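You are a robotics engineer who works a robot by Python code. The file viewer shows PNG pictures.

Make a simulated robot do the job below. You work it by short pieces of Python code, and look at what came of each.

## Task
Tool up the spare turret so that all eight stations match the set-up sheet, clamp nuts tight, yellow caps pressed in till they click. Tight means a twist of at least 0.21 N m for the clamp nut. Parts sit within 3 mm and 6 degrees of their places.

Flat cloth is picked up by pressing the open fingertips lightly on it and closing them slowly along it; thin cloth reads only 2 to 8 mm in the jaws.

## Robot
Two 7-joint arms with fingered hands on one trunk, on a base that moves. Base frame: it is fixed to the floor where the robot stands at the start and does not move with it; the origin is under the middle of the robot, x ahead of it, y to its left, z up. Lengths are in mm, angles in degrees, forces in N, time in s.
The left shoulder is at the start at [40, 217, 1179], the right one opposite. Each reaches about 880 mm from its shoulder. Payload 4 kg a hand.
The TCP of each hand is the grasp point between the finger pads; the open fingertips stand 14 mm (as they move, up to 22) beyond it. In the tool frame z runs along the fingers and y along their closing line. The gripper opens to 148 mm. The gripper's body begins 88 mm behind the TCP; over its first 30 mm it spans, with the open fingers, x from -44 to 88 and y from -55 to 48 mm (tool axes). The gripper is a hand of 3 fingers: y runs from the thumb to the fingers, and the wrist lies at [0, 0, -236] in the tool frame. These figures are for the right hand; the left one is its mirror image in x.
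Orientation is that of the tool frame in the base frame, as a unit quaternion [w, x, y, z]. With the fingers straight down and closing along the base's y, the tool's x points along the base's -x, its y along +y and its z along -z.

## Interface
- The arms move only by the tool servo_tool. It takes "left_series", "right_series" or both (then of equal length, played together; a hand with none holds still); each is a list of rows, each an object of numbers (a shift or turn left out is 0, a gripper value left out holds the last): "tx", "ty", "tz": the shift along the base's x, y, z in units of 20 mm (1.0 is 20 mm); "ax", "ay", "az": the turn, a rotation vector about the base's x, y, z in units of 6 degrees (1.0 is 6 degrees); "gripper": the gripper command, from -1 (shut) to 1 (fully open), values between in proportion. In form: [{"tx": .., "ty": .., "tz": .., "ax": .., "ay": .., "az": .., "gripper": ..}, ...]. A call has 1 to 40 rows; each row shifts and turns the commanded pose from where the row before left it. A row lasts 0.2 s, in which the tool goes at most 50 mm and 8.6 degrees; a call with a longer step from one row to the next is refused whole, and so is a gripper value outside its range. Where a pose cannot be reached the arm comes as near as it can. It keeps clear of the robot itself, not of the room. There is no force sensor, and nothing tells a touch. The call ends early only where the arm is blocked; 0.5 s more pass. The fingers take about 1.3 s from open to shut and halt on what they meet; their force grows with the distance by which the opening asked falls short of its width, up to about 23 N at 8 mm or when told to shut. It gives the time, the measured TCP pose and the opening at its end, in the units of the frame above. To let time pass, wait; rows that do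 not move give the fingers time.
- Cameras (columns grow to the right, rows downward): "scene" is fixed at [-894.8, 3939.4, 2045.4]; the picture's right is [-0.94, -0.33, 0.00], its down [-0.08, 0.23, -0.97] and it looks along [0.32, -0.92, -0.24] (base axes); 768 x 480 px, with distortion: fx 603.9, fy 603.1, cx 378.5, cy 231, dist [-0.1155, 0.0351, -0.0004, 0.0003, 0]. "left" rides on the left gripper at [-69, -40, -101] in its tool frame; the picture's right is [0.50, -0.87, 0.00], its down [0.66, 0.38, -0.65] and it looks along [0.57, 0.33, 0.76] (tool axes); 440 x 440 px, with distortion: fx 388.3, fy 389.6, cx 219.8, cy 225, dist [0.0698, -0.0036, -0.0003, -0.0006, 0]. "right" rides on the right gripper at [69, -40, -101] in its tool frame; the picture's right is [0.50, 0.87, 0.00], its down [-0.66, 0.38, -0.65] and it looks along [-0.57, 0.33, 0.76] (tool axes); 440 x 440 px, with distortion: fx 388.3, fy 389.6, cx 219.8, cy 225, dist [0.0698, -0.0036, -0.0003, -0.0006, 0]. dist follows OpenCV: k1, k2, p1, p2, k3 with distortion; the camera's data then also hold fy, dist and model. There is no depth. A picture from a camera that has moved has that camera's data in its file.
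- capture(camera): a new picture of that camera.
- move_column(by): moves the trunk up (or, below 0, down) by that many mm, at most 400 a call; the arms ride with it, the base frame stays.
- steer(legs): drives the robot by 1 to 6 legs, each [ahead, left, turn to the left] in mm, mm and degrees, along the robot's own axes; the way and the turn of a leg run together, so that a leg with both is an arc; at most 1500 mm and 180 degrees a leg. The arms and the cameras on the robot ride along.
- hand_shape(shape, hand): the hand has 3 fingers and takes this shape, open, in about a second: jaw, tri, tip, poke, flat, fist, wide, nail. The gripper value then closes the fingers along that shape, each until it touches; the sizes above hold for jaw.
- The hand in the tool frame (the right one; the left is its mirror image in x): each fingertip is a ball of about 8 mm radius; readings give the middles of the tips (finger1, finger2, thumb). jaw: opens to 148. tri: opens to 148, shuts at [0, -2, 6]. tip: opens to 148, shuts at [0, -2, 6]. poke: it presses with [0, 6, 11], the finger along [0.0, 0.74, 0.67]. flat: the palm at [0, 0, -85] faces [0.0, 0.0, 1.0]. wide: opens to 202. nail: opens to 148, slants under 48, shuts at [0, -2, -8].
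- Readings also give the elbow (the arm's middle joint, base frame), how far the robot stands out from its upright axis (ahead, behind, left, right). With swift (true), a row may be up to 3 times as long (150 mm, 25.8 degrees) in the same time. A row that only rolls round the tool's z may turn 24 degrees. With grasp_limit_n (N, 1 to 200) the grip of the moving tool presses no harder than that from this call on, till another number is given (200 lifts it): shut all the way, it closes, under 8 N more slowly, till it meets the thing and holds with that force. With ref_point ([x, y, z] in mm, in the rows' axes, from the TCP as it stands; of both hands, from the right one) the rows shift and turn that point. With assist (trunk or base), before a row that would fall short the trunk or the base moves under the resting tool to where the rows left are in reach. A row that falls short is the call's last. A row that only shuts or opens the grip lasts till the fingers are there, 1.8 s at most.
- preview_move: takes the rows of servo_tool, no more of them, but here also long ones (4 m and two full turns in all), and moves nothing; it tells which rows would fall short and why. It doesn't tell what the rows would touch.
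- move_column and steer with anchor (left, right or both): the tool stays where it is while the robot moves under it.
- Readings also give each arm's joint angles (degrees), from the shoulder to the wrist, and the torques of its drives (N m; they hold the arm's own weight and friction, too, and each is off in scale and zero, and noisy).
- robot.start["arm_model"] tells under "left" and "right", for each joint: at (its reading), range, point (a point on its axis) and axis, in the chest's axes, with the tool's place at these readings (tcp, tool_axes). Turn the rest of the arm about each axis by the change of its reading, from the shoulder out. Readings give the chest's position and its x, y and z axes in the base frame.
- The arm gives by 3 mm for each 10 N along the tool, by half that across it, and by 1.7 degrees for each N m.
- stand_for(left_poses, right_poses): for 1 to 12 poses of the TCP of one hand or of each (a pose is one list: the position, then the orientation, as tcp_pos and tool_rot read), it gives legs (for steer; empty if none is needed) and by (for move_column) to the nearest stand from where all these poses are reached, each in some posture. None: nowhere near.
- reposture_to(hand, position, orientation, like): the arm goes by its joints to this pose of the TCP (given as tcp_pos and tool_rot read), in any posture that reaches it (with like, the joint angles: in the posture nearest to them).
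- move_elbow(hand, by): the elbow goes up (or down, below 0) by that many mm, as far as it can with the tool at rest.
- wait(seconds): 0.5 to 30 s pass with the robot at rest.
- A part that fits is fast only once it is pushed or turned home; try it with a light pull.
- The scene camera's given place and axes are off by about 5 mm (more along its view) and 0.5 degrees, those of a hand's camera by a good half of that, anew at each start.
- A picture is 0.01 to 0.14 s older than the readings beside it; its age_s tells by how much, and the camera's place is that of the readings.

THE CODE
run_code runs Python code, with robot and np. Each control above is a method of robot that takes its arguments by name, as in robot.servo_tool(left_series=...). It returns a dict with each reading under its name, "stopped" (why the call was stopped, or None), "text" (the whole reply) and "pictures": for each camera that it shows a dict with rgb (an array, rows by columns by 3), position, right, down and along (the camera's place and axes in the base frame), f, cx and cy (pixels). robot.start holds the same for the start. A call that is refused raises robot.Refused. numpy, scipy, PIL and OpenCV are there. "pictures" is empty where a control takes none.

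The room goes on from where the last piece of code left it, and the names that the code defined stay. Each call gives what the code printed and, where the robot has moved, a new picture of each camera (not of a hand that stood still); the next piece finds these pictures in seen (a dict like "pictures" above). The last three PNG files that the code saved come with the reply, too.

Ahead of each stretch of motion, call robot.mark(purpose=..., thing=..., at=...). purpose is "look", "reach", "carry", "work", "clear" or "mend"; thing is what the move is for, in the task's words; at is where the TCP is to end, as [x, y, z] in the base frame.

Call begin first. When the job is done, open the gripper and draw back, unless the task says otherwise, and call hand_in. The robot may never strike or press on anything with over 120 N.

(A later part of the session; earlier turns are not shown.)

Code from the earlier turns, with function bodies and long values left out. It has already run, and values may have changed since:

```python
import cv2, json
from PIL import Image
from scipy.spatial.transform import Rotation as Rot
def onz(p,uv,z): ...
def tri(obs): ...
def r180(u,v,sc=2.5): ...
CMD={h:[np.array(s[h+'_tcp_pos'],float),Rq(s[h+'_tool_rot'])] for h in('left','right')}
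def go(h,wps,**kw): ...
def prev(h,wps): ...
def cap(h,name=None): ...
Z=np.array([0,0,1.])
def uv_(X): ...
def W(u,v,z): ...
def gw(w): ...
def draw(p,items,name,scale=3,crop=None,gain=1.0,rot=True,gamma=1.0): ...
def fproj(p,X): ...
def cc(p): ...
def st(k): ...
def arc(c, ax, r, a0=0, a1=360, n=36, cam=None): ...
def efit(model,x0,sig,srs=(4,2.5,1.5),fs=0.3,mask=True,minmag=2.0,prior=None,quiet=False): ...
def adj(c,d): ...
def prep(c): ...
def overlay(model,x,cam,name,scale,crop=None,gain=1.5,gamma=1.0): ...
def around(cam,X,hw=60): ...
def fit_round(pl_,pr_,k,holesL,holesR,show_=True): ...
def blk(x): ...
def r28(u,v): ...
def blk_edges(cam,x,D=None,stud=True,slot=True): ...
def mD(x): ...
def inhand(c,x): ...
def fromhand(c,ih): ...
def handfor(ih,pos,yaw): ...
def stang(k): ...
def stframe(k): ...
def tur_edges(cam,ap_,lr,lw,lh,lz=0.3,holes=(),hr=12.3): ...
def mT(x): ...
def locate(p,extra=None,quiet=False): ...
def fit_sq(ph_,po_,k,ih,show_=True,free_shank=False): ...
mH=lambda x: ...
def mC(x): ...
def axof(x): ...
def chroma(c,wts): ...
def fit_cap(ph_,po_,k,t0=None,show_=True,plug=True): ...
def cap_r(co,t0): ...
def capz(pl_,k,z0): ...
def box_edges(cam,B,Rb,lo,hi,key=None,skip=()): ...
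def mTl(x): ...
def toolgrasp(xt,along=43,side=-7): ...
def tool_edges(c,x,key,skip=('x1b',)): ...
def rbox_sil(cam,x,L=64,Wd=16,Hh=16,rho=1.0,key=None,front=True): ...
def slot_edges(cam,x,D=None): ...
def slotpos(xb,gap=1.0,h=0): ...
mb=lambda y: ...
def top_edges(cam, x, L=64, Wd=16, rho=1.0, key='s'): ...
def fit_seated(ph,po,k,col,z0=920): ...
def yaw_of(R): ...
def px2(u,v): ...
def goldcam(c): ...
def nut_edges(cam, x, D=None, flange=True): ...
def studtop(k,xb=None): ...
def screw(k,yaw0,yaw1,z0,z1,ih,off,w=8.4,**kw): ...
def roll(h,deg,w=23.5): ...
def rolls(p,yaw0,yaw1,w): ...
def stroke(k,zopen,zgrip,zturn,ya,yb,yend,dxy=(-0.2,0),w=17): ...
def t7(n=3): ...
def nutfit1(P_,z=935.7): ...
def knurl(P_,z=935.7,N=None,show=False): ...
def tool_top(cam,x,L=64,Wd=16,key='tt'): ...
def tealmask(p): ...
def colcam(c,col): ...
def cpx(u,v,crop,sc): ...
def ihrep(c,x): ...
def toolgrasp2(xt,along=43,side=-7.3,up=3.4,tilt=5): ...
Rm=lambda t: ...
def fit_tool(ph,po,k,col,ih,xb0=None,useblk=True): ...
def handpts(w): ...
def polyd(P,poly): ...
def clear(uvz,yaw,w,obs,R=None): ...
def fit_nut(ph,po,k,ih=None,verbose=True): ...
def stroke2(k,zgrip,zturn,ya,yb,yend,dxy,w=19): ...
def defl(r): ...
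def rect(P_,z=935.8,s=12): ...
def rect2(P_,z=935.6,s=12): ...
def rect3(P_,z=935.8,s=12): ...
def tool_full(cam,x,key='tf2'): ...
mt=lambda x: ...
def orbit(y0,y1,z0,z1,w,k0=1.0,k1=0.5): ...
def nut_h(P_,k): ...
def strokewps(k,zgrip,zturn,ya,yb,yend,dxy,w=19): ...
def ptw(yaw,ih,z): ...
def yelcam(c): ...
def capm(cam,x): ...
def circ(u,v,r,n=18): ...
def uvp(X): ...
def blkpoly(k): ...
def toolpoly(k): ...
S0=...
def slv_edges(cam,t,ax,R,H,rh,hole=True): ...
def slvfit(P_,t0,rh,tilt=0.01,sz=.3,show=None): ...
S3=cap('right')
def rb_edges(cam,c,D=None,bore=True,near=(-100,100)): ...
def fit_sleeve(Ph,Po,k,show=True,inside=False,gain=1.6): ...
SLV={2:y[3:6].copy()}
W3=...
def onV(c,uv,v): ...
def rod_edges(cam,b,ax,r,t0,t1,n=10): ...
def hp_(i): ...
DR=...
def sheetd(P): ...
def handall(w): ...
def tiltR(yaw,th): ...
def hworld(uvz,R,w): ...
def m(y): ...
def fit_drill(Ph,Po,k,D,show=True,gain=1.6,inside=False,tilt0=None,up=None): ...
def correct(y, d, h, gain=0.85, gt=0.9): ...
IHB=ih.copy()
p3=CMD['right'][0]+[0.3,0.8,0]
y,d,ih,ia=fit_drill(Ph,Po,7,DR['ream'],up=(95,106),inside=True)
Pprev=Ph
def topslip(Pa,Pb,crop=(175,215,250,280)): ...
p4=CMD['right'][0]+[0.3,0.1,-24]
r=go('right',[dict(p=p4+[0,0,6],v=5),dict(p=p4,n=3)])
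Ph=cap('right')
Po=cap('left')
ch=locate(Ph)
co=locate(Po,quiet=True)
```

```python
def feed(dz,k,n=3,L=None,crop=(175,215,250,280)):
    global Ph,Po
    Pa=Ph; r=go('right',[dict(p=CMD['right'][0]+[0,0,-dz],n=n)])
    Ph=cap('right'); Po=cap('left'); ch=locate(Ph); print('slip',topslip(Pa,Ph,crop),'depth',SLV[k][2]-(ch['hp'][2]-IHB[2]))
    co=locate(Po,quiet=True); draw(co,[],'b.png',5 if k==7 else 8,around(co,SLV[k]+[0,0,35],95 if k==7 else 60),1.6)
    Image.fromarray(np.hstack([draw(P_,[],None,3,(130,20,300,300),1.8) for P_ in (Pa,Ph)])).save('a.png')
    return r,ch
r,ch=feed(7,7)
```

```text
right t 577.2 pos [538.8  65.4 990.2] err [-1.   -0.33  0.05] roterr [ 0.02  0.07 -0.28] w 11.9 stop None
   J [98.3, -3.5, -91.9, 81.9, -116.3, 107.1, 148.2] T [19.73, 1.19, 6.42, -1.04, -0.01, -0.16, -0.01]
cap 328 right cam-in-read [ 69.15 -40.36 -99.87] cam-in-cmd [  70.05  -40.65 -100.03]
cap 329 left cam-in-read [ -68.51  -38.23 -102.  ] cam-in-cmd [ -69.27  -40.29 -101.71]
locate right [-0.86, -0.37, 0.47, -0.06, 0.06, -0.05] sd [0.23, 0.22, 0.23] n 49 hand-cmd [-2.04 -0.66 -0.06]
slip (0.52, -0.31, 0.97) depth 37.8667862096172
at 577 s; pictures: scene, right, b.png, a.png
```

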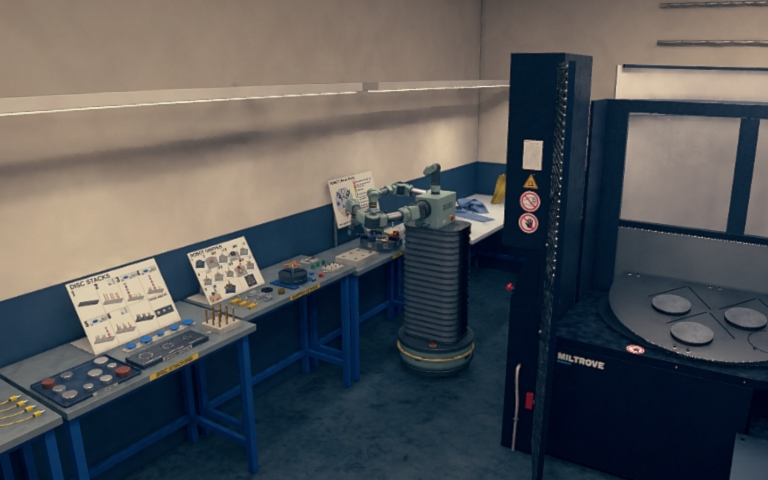

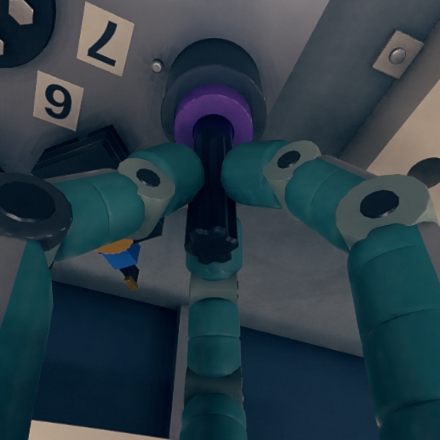

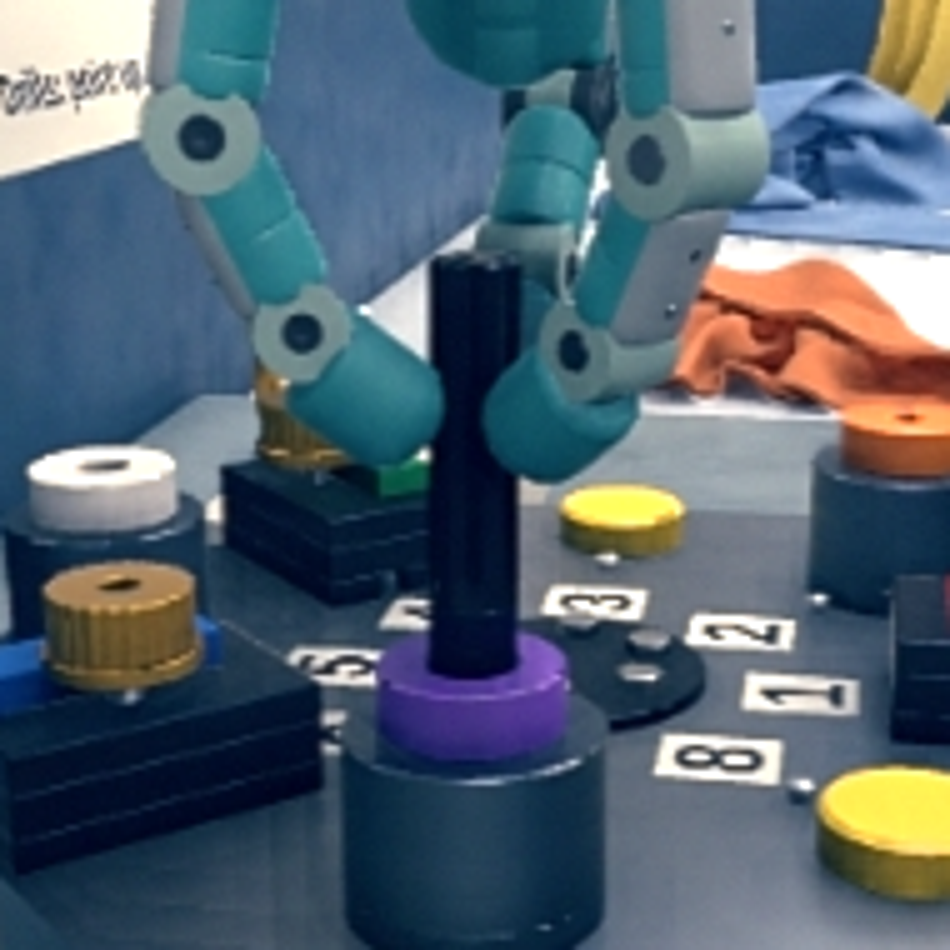

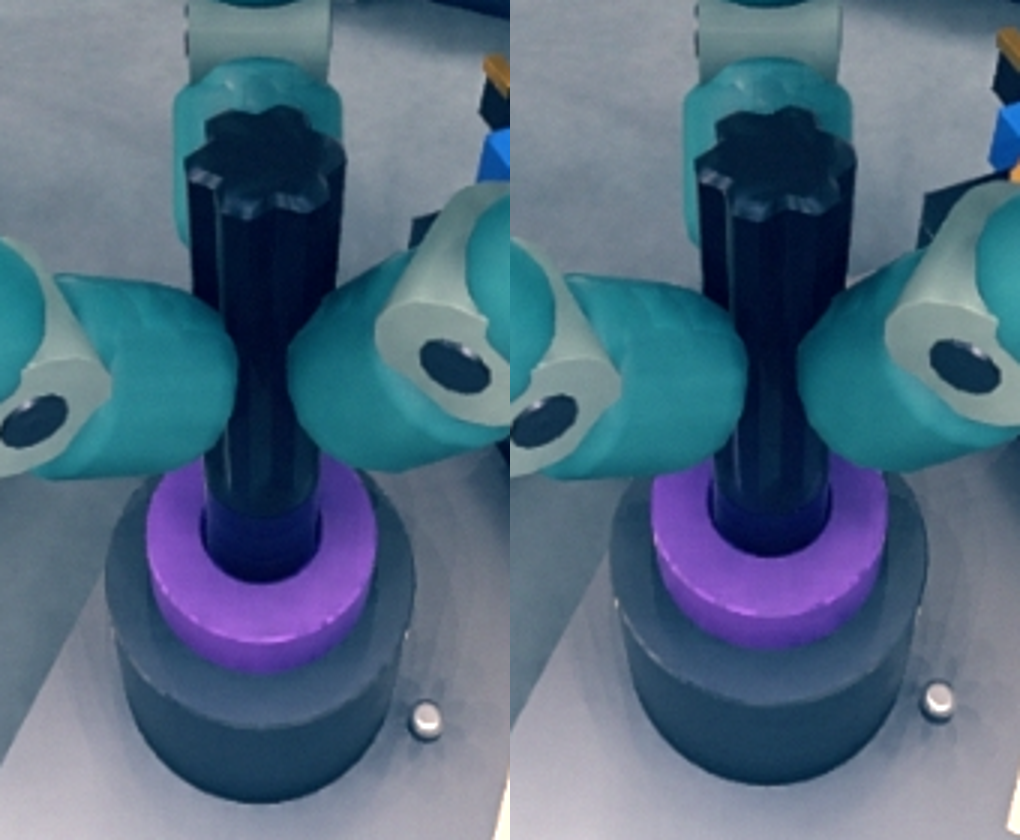

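```python
CMD_=CMD['right'][0].copy()
Pa=Ph; r=go('right',[dict(p=CMD_+[0.6,0.2,-6.2],n=3)])
Ph=cap('right'); Po=cap('left'); ch=locate(Ph); print('slip',topslip(Pa,Ph),'depth',SLV[7][2]-(ch['hp'][2]-IHB[2]))
co=locate(Po,quiet=True); draw(co,[],'b.png',5,around(co,SLV[7]+[0,0,35],95),1.6)
Image.fromarray(np.hstack([draw(P_,[],None,3,(130,20,300,300),1.8) for P_ in (Pa,Ph)])).save('a.png')
```

```text
right t 578.1 pos [539.8  64.  987.9] err [-0.6  -1.93  3.95] roterr [ 0.22 -0.08 -0.28] w 12.9 stop None
   J [97.9, -3.7, -92.1, 81.4, -116.5, 106.6, 148.1] T [16.7, 0.75, 4.18, -1.69, 0.02, -0.28, -0.09]
cap 330 right cam-in-read [ 70.2  -38.77 -99.73] cam-in-cmd [  70.26  -40.82 -103.53]
cap 331 left cam-in-read [ -69.66  -40.27 -101.25] cam-in-cmd [ -71.18  -40.52 -102.35]
locate right [-0.52, 0.3, -0.13, 0.01, 0.03, -0.02] sd [0.22, 0.21, 0.2] n 49 hand-cmd [-1.47 -0.81  3.19]
slip (1.09, 0.08, 0.45) depth 40.81435395846154
at 578 s; pictures: scene, right, b.png, a.png
```

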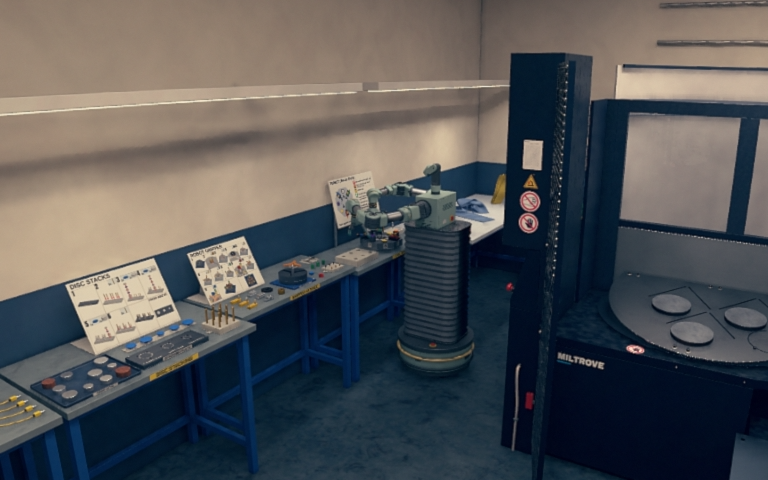

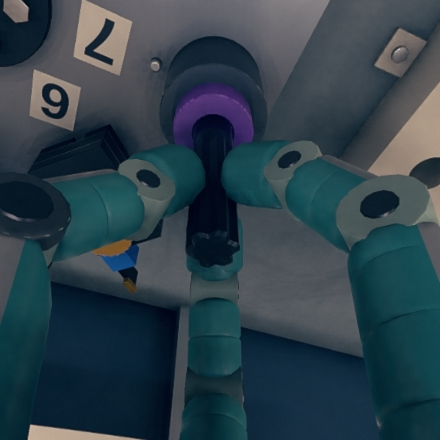

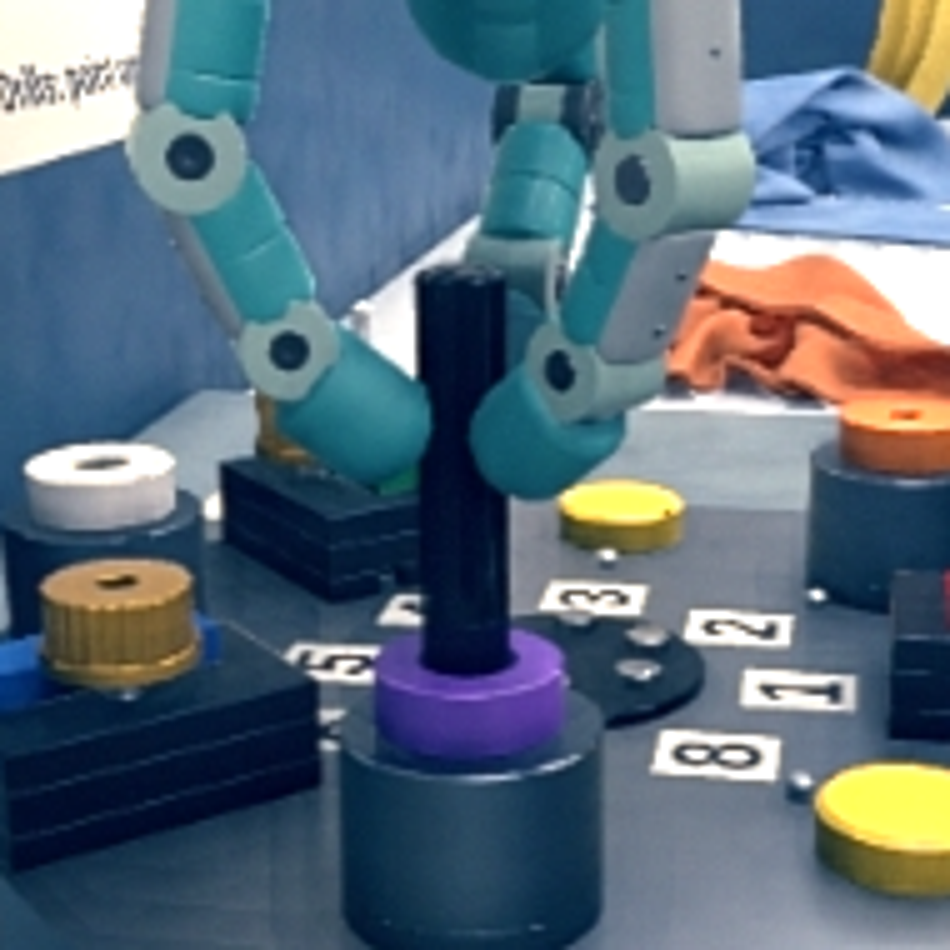

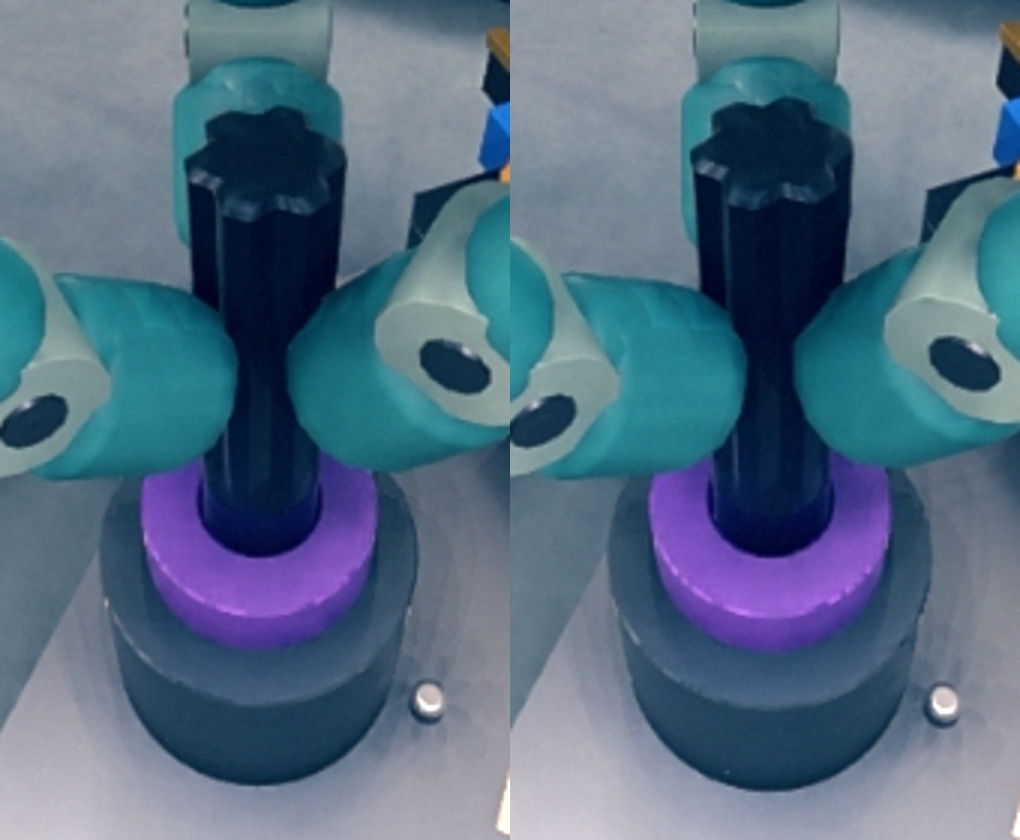

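```python
p0=CMD['right'][0].copy()
robot.mark(purpose='clear',thing='black reamer',at=(p0+[0,0,50]).round(0).tolist())
r=go('right',[dict(p=p0+[0,0,2.5],n=1),dict(g=gw(32),n=1),dict(p=p0+[0.5,0,50],v=14)])
Fr=cap('right'); Fro=cap('left'); co=locate(Fro,quiet=True); draw(co,[],'b.png',5,around(co,SLV[7]+[0,0,35],95),1.6)
def rod_stand(cams,k,rr_,t1,tilt0=(0,0)):
    m=lambda y:sum([rod_edges(c,np.r_[y[:2],SLV[k][2]],axof(y[2:4]),rr_,5,t1,14) for c in cams],[])
    y,sd=efit(m,np.r_[SLV[k][:2],tilt0],[.6,.6,2,2],srs=(4,2.5,1.5),quiet=True); print('rod at sleeve top',y[:2]-SLV[k][:2],'tilt',y[2:],sd); return y
rod_stand([co,locate(Fr,quiet=True)],7,7.6,64)
def pathclear(h,wps,w):
    p,R=CMD[h]; out=[]
    for wp in wps:
        p1=np.array(wp.get('p',p),float);R1=wp.get('R',R); rv=(R1*R.inv()).as_rotvec()
        out.append(round(min(sheetd(hworld(uv_(p+(p1-p)*t),Rot.from_rotvec(rv*t)*R,w)).min() for t in np.linspace(0,1,9)),1)); p,R=p1,R1
    return out
Rg=tiltR(32,14); gc=W(658.2,-192.0,903); hov=gc-Rg.apply([0,0,6.5])+[0,0,44]
wpsG=[dict(p=W(530,120,1036),v=30),dict(p=W(565,-60,1005),R=tiltR(8,7),g=gw(28)),dict(p=W(618,-186,968),R=Rg),dict(p=hov+[-3,0,3],v=20),dict(p=hov,v=8)]
print(pathclear('right',wpsG+[dict(p=hov-[0,0,44])],28)); rr=prev('right',wpsG+[dict(p=hov-[0,0,44])])
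```

```text
right t 580.6 pos [ 540.2   66.3 1035.3] err [-0.7   0.37  1.35] roterr [ 0.02  0.07 -0.28] w 30.9 stop None
   J [103.1, -4.1, -90.3, 79.5, -113.4, 110.3, 145.1] T [19.76, 0.96, 5.84, -1.93, 0.2, -0.03, -0.08]
cap 332 right cam-in-read [ 71.09 -39.47 -98.88] cam-in-cmd [  71.92  -38.99 -100.34]
cap 333 left cam-in-read [ -69.47  -40.18 -101.41] cam-in-cmd [ -71.27  -41.02 -102.08]
rod at sleeve top [ 0.61 -0.21] tilt [-0.04  0.03] [0.18 0.12 0.28 0.18]
[np.float64(117.4), np.float64(95.4), np.float64(39.4), np.float64(17.0), np.float64(15.9), np.float64(10.4)]
17 every row is in reach
right fingertips at the last pose, as now bent (base frame): [[573.0, -339.0, 899.0], [607.0, -317.0, 906.0], [608.0, -358.0, 909.0]]
at 581 s; pictures: scene, right, b.png
```

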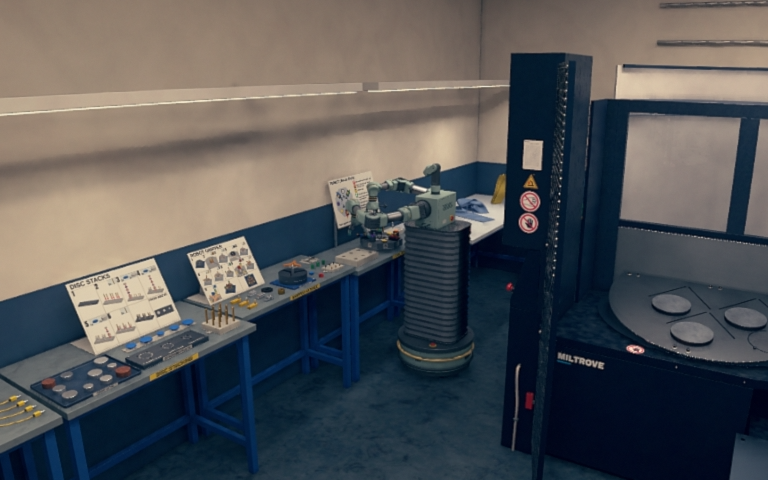

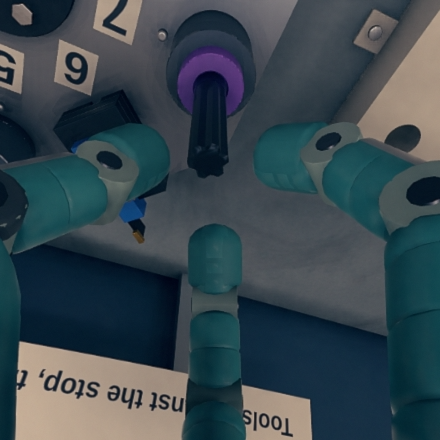

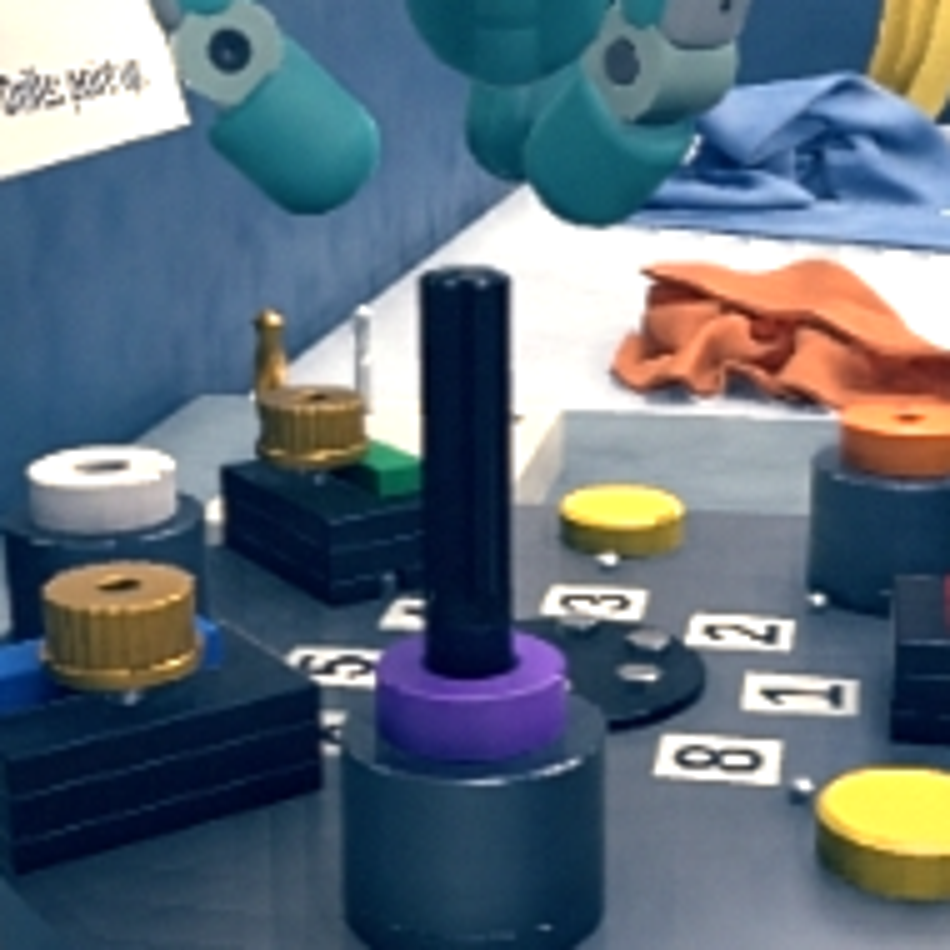

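```python
robot.mark(purpose='reach',thing='gold twist drill',at=(hov-[0,0,44]).round(0).tolist())
r=go('right',wpsG)
E0=cap('right'); E0o=cap('left'); ch=prep(cc(E0)); co=locate(E0o,quiet=True); D=DR['gold']
it=lambda c:[('l',fproj(c,Pw),(255,60,60)) for _,Pw in rod_edges(c,D['b'],Z,D['r'],0,D['top']-848.4)]
draw(ch,it(ch),'a.png',2.4,None,1.6); draw(co,it(co),'b.png',6,around(co,W(658,-192,985),85),1.4)
```

```text
right t 584.6 pos [ 593.8 -337.5  951.7] err [-1.05  0.41 -1.61] roterr [ 0.09  0.05 -0.2 ] w 27.2 stop None
   J [99.5, 42.0, -104.5, 88.5, -118.1, 85.8, 67.6] T [19.28, -2.3, 6.37, -1.18, -0.14, -0.28, 0.01]
cap 334 right cam-in-read [  69.1   -39.48 -101.84] cam-in-cmd [  70.11  -38.19 -100.54]
cap 335 left cam-in-read [ -69.43  -40.27 -101.41] cam-in-cmd [ -70.87  -40.83 -102.04]
at 585 s; pictures: scene, right, a.png, b.png
```

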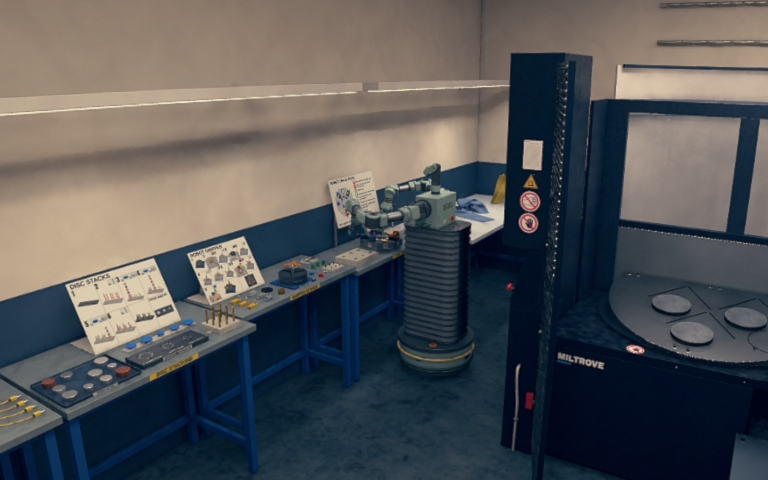

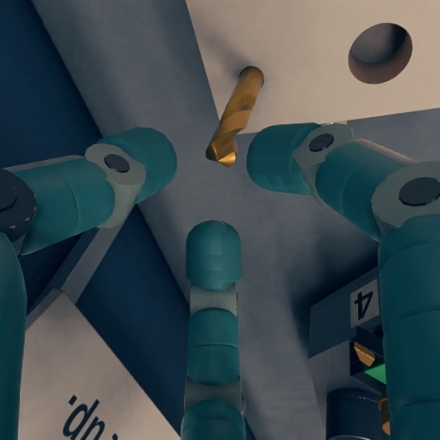

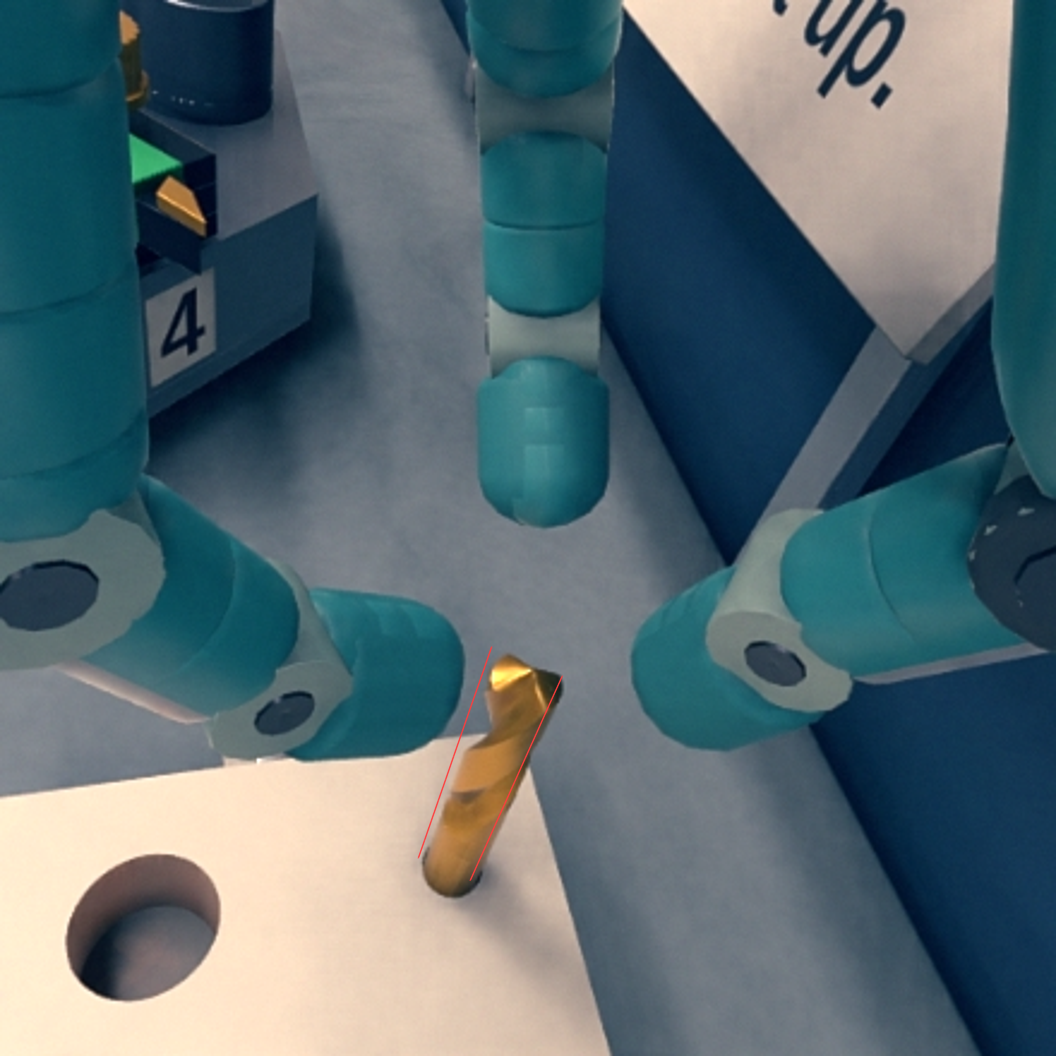

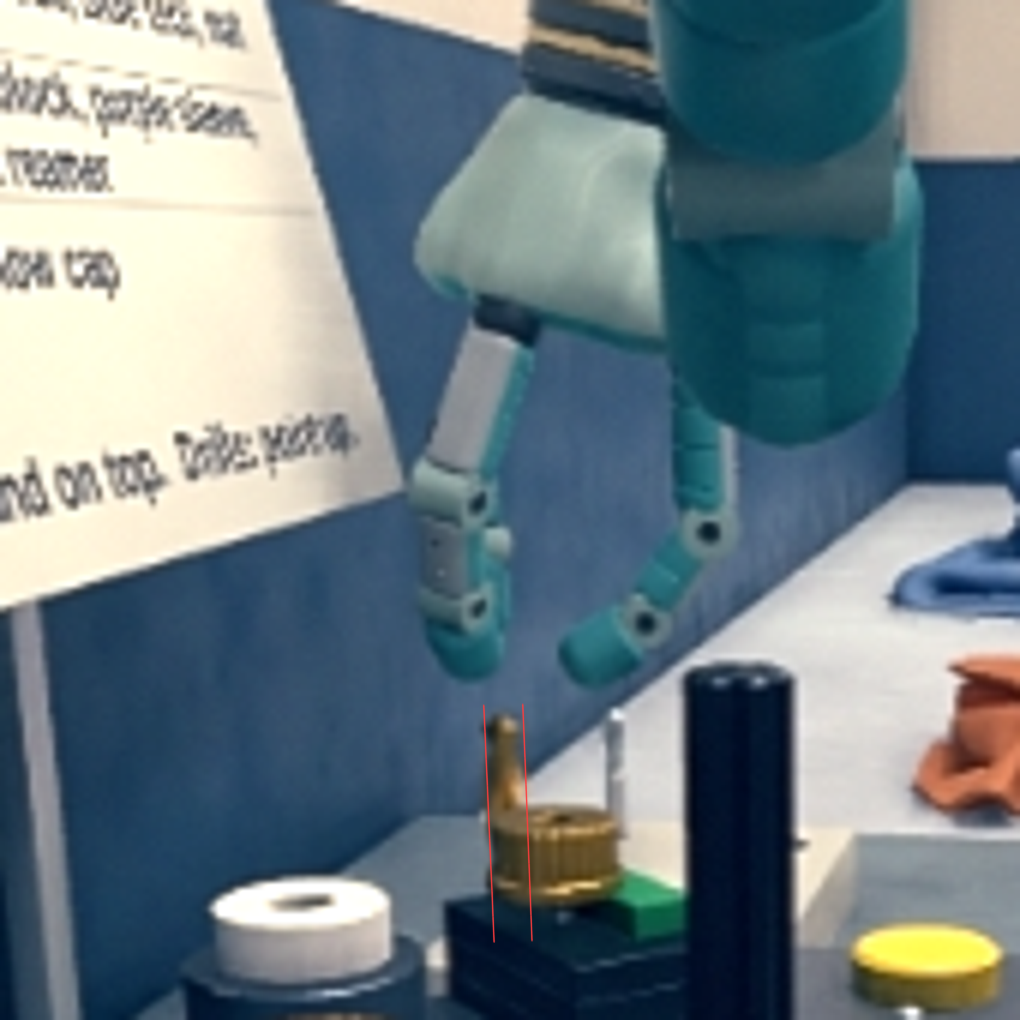

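```python
gt,e=tri([(cc(S0),r180(960,226,2.4)),(cc(S3),r180(902,368,2.4)),(cc(W3),r180(640,113,2.4)),(ch,r180(535,672,2.4))]); print('gold tip',uv_(gt),e)
cs=[hp_(i) for i in (277,278,290,318)]
def m(y):
    b=np.r_[y[:2],848.4]; ax=axof(y[2:4]); out=rod_edges(ch,b,ax,y[4],3,18,8)+[(ch,arc(b,Z,6.5,-70,70,12,cam=ch))]
    for j,c in enumerate(cs):
        c=adj(c,np.r_[y[5+3*j:8+3*j],0,0,0]); out+=rod_edges(c,b,ax,y[4],3,18,8)+[(c,arc(b,Z,6.5,-60,60,10,cam=c))]
    return out
y,sd=efit(m,np.r_[W(661,-190,0)[:2],-1,-1,5.9,np.zeros(12)],[2,2,1.5,1.5,.3]+[.6]*12,srs=(5,2.5,1.5)); print(y[:5],sd[:5],uv_(np.r_[y[:2],0]))
b=np.r_[y[:2],848.4]; ax=(gt-b)/np.linalg.norm(gt-b); print('tilt by tip',np.degrees(ax[:2]))
tipz=onz(ch,r180(535,672,2.4),gt[2]); print('tip from this picture',uv_(tipz))
g_=b+(tipz-b)*(903-848.4)/(tipz[2]-848.4); cp=ch['hp']+ch['hR'].apply([0,0,6.5]); print('grip',uv_(g_),'rel',g_-cp,'hand-cmd',ch['hp']-CMD['right'][0])
overlay(m,y,ch,'a.png',7,around(ch,g_-[0,0,20],65),1.6)
```

```text
gold tip [ 660.91 -190.76  922.79] [0.4, 0.5, 0.1, 0.3]
  fit n/med [(7, 0.06, 0.08), (7, 0.02, 0.1), (12, -0.0, 0.05), (8, 0.15, 0.15), (8, -0.14, 0.14), (10, 0.01, 0.05), (8, -0.25, 0.28), (8, 0.07, 0.08), (5, -0.01, 0.11), (8, -0.01, 0.04), 0, (10, 0.03, 0.08), (7, -0.17, 0.17), (8, 0.15, 0.26), (10, -0.01, 0.06)]
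[ 599.7  -337.05   -0.69   -0.44    5.84] [0.08 0.07 0.83 0.52 0.03] [ 661.15 -190.05    0.  ]
tilt by tip [-0.31 -0.49]
tip from this picture [ 661.01 -191.01  922.79]
grip [ 661.05 -190.75  903.  ] rel [  4.25   0.17 -42.67] hand-cmd [-1.19  0.39 -1.33]
at 585 s; pictures: a.png
```

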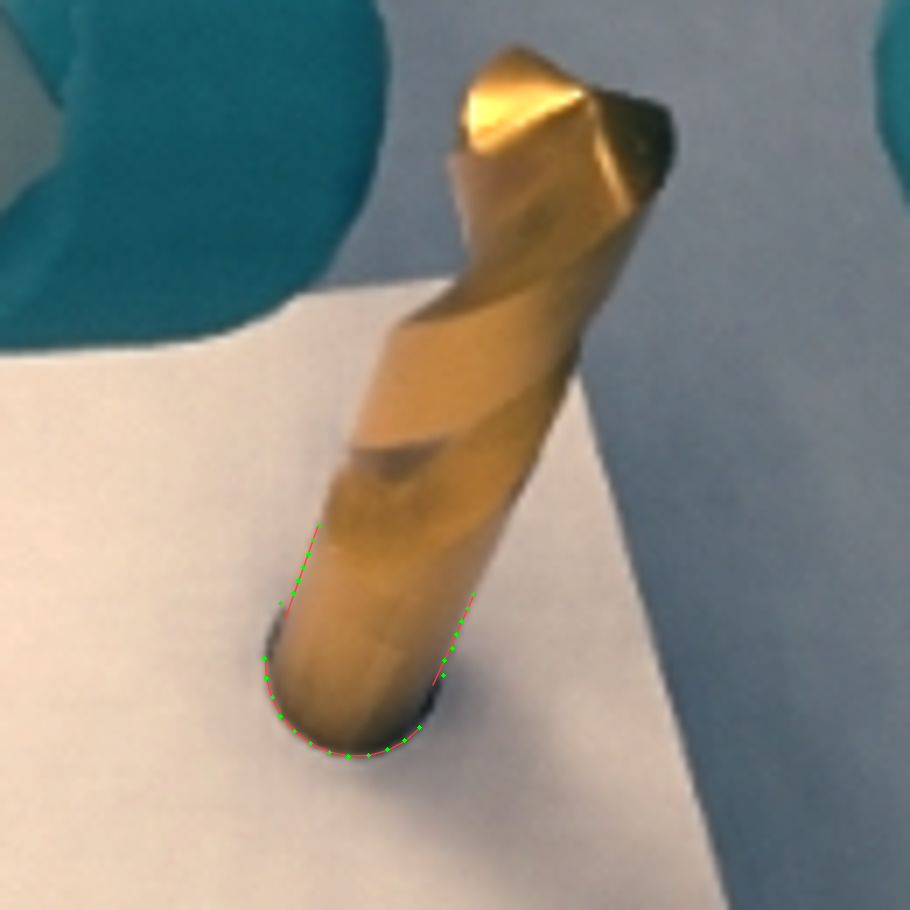

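```python
Rg=tiltR(32,16); DR['gold'].update(b=b.copy(),r=5.85,top=922.8,shank=38)
gc=g_+[0,0,0.5]; pg=gc-Rg.apply([0,0,6.5])+[1.1,-0.1,0.6]
wps=[dict(p=pg+[0,0,30],R=Rg,n=3),dict(p=pg,v=8),dict(n=1)]
print(pathclear('right',wps,28))
r=go('right',wps)
E1=cap('right'); E1o=cap('left'); ch=prep(cc(E1)); co=locate(E1o,quiet=True)
def m(y):
    b=np.r_[y[:2],848.4]; ax=axof(y[2:4]); return rod_edges(ch,b,ax,5.85,3,18,10)+[(ch,arc(b,Z,6.5,-70,70,12,cam=ch))]
y1,sd=efit(m,np.r_[b[:2],-.3,-.5],[2,2,.3,.3],srs=(4,2.5,1.5)); g1=np.r_[y1[:2],848.4]+axof(y1[2:4])*(903.5-848.4); cp=ch['hp']+ch['hR'].apply([0,0,6.5]); print(y1,'rel',g1-cp,'hand-cmd',ch['hp']-CMD['right'][0])
draw(ch,[('p',fproj(ch,[g1,np.r_[y1[:2],848.4]+axof(y1[2:4])*74.4]),(255,0,0))],'a.png',4,around(ch,g1,110),1.6); draw(co,[],'b.png',6,around(co,W(658,-192,985),85),1.4)
```

```text
[np.float64(15.5), np.float64(10.6), np.float64(10.6)]
right t 586.5 pos [ 599.2 -337.3  912.2] err [0.41 0.1  1.85] roterr [ 0.14  0.06 -0.2 ] w 27.2 stop None
   J [95.5, 42.1, -105.8, 89.5, -120.8, 79.3, 72.7] T [18.8, -1.43, 6.25, -1.19, -0.15, -0.36, -0.01]
cap 336 right cam-in-read [  71.68  -38.22 -100.69] cam-in-cmd [  71.04  -38.61 -102.33]
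cap 337 left cam-in-read [ -69.43  -40.27 -101.41] cam-in-cmd [ -70.75  -40.88 -101.99]
  fit n/med [(9, -0.06, 0.08), (6, 0.61, 0.61), (12, -0.0, 0.05)]
[ 600.35 -337.57   -0.3    -0.48] rel [ 0.6  -0.27 -1.84] hand-cmd [-1.07  0.05  1.24]
at 586 s; pictures: scene, right, a.png, b.png
```

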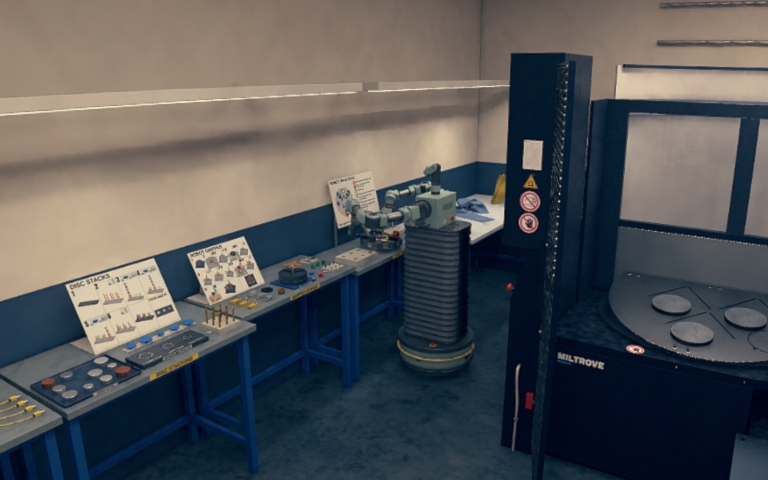

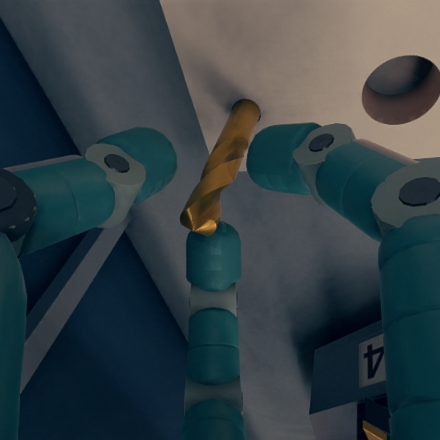

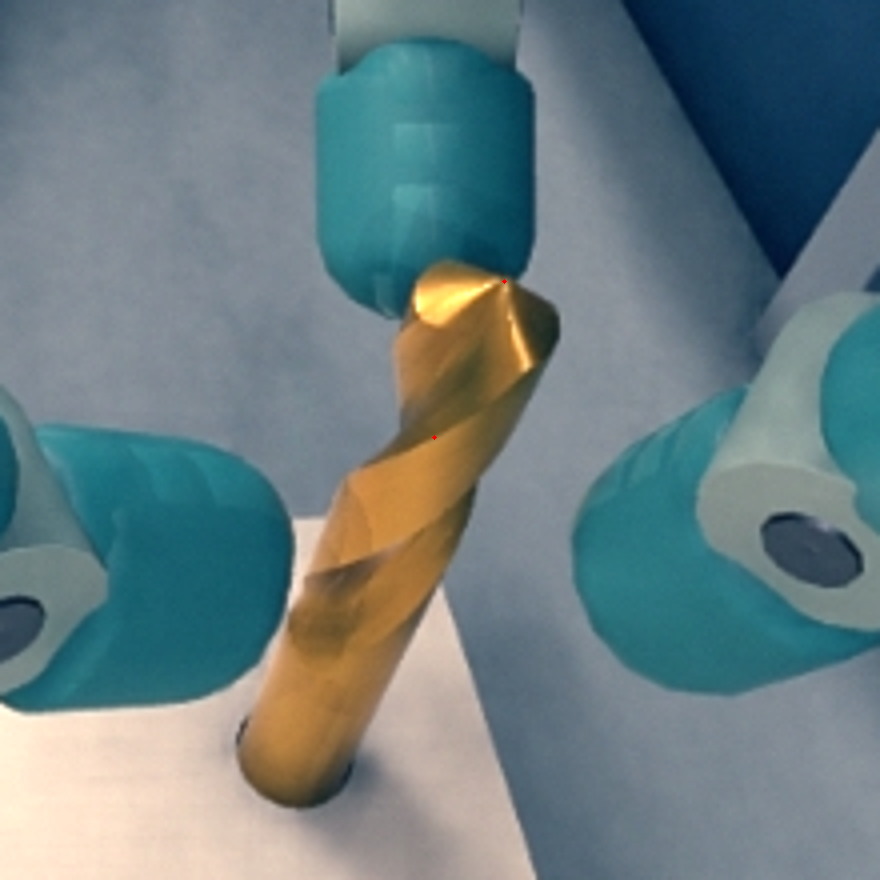

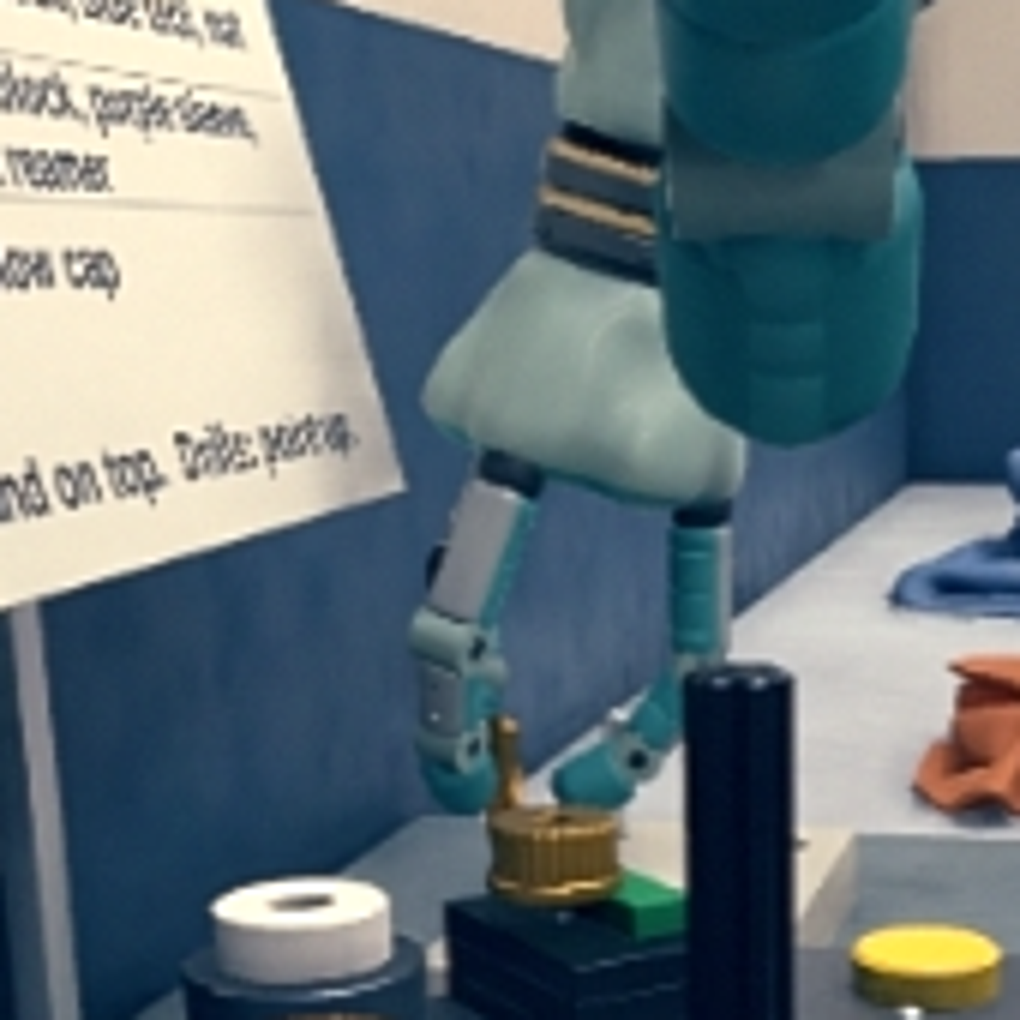

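```python
r=go('right',[dict(g=-1,n=1)],grasp_limit_n=12); print(r['right_fingertips'])
E2=cap('right'); E2o=cap('left'); ch=prep(cc(E2)); co=locate(E2o,quiet=True); print('hand-cmd',ch['hp']-CMD['right'][0])
cr_=around(ch,g1,110)
Image.fromarray(np.hstack([draw(P_,[],None,3.5,cr_,1.6) for P_ in (E1,E2)])).save('a.png'); draw(co,[],'b.png',6,around(co,W(658,-192,985),85),1.4)
```

```text
right t 588.1 pos [ 599.  -337.2  911.8] err [0.21 0.2  1.45] roterr [ 0.25  0.11 -0.22] w 6.9 stop None
   J [95.4, 42.1, -105.8, 89.5, -120.8, 79.3, 72.7] T [19.98, -1.09, 6.59, -1.16, -0.15, -0.36, -0.04]
[[11.2, 5.7, 6.7], [-9.9, 5.1, 6.3], [0.2, -9.6, 6.6]]
cap 338 right cam-in-read [  71.54  -38.12 -100.77] cam-in-cmd [  71.15  -38.39 -101.98]
cap 339 left cam-in-read [ -69.43  -40.27 -101.41] cam-in-cmd [ -70.79  -40.79 -101.99]
hand-cmd [-1.25  0.16  0.82]
at 588 s; pictures: scene, right, a.png, b.png
```

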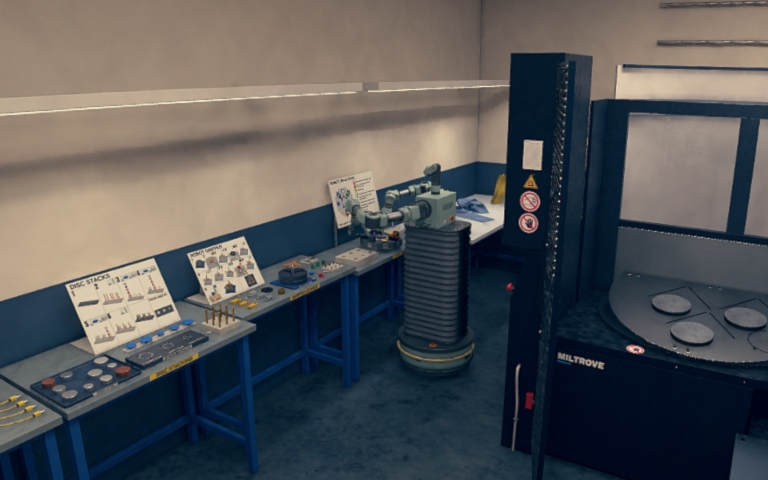

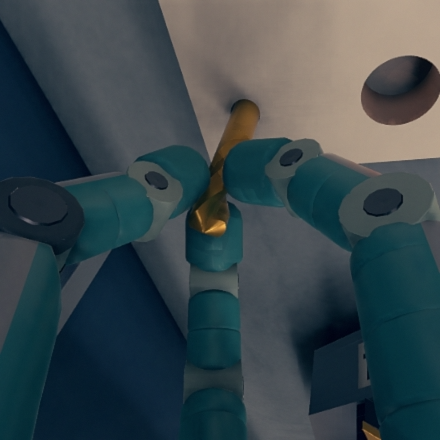

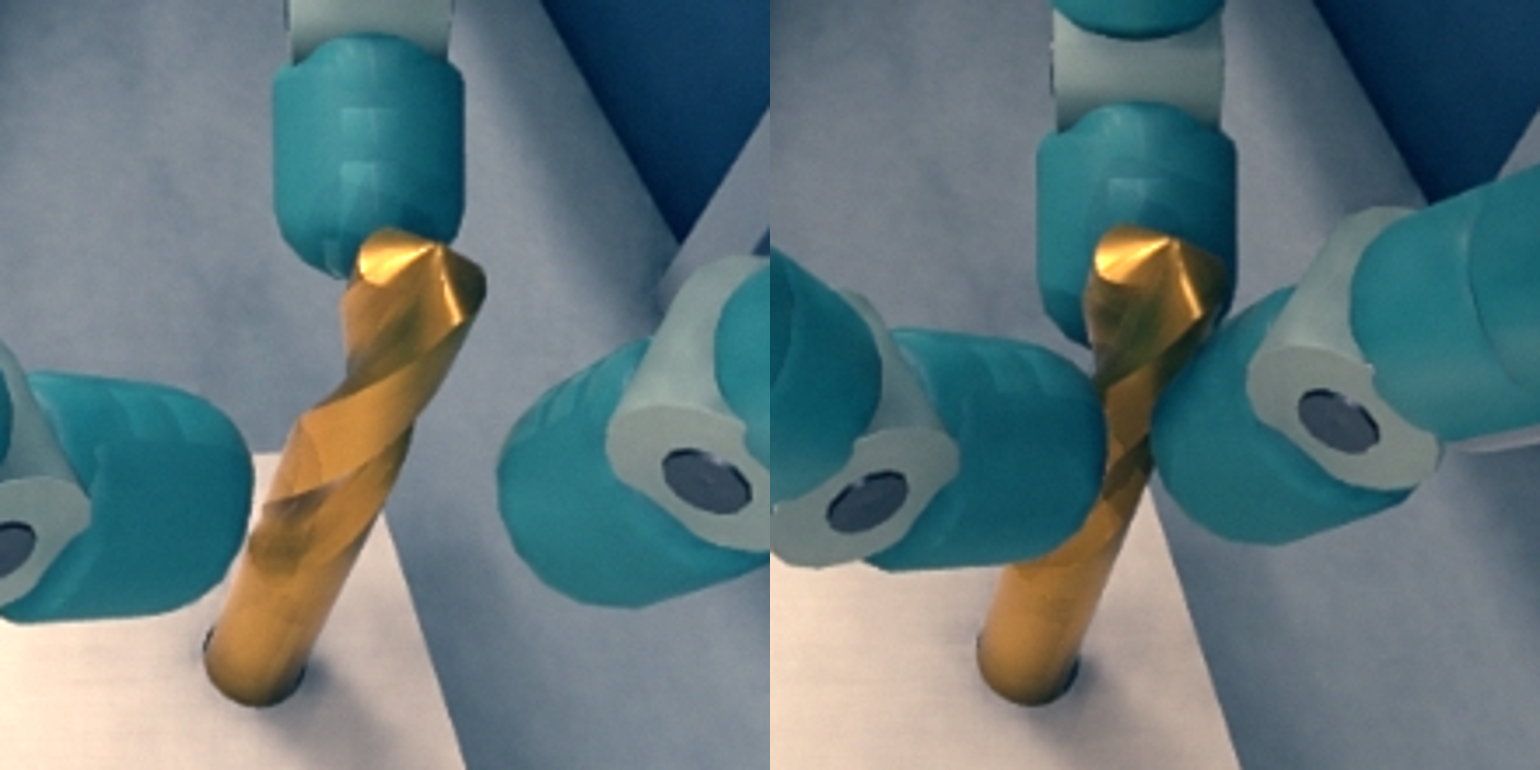

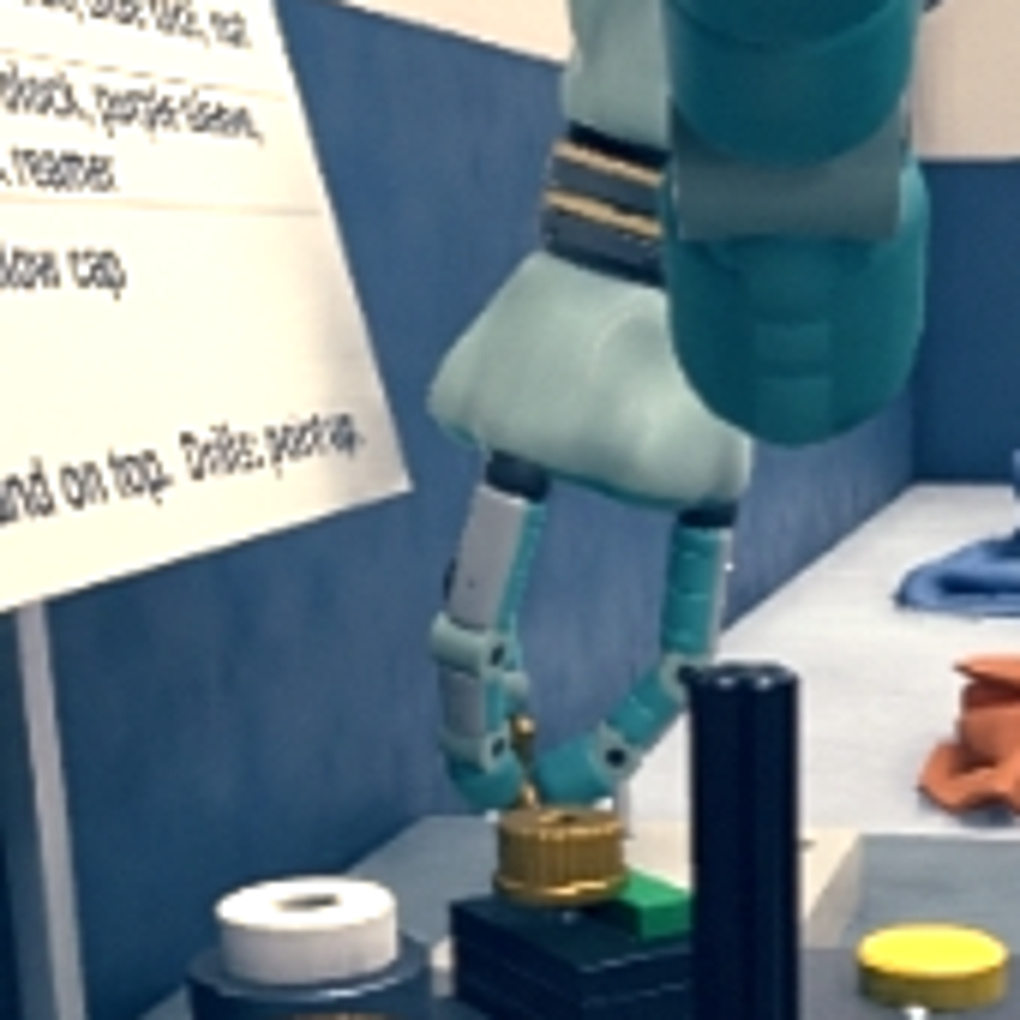

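```python
robot.mark(purpose='carry',thing='gold twist drill to station 5',at=np.r_[st(5)[:2],984].round(0).tolist())
r=go('right',[dict(p=pg+[-0.2,0,6],n=2),dict(p=pg+[-0.8,0,38],v=8)]); print(r['right_fingertips'])
E3=cap('right'); E3o=cap('left'); ch=prep(cc(E3)); co=locate(E3o,quiet=True); print('hand-cmd',ch['hp']-CMD['right'][0])
draw(ch,[],'a.png',4,around(ch,ch['hp']-[0,0,25],130),1.6); draw(co,[],'b.png',10,around(co,ch['hp']-[0,0,25],45),1.4)
```

```text
right t 590.0 pos [ 596.9 -336.   949.7] err [-1.09  1.4   1.35] roterr [ 0.14  0.06 -0.2 ] w 6.8 stop None
   J [99.5, 42.4, -105.3, 90.2, -119.2, 83.3, 70.4] T [20.14, -1.18, 6.46, -1.06, -0.14, -0.25, -0.03]
[[11.1, 6.8, 4.8], [-9.9, 5.1, 6.3], [0.2, -9.6, 6.6]]
cap 340 right cam-in-read [ 69.59 -37.59 -99.98] cam-in-cmd [  69.58  -36.04 -101.62]
cap 341 left cam-in-read [ -69.38  -40.24 -101.5 ] cam-in-cmd [ -70.87  -40.83 -102.04]
hand-cmd [-1.82  2.19  0.53]
at 590 s; pictures: scene, right, a.png, b.png
```

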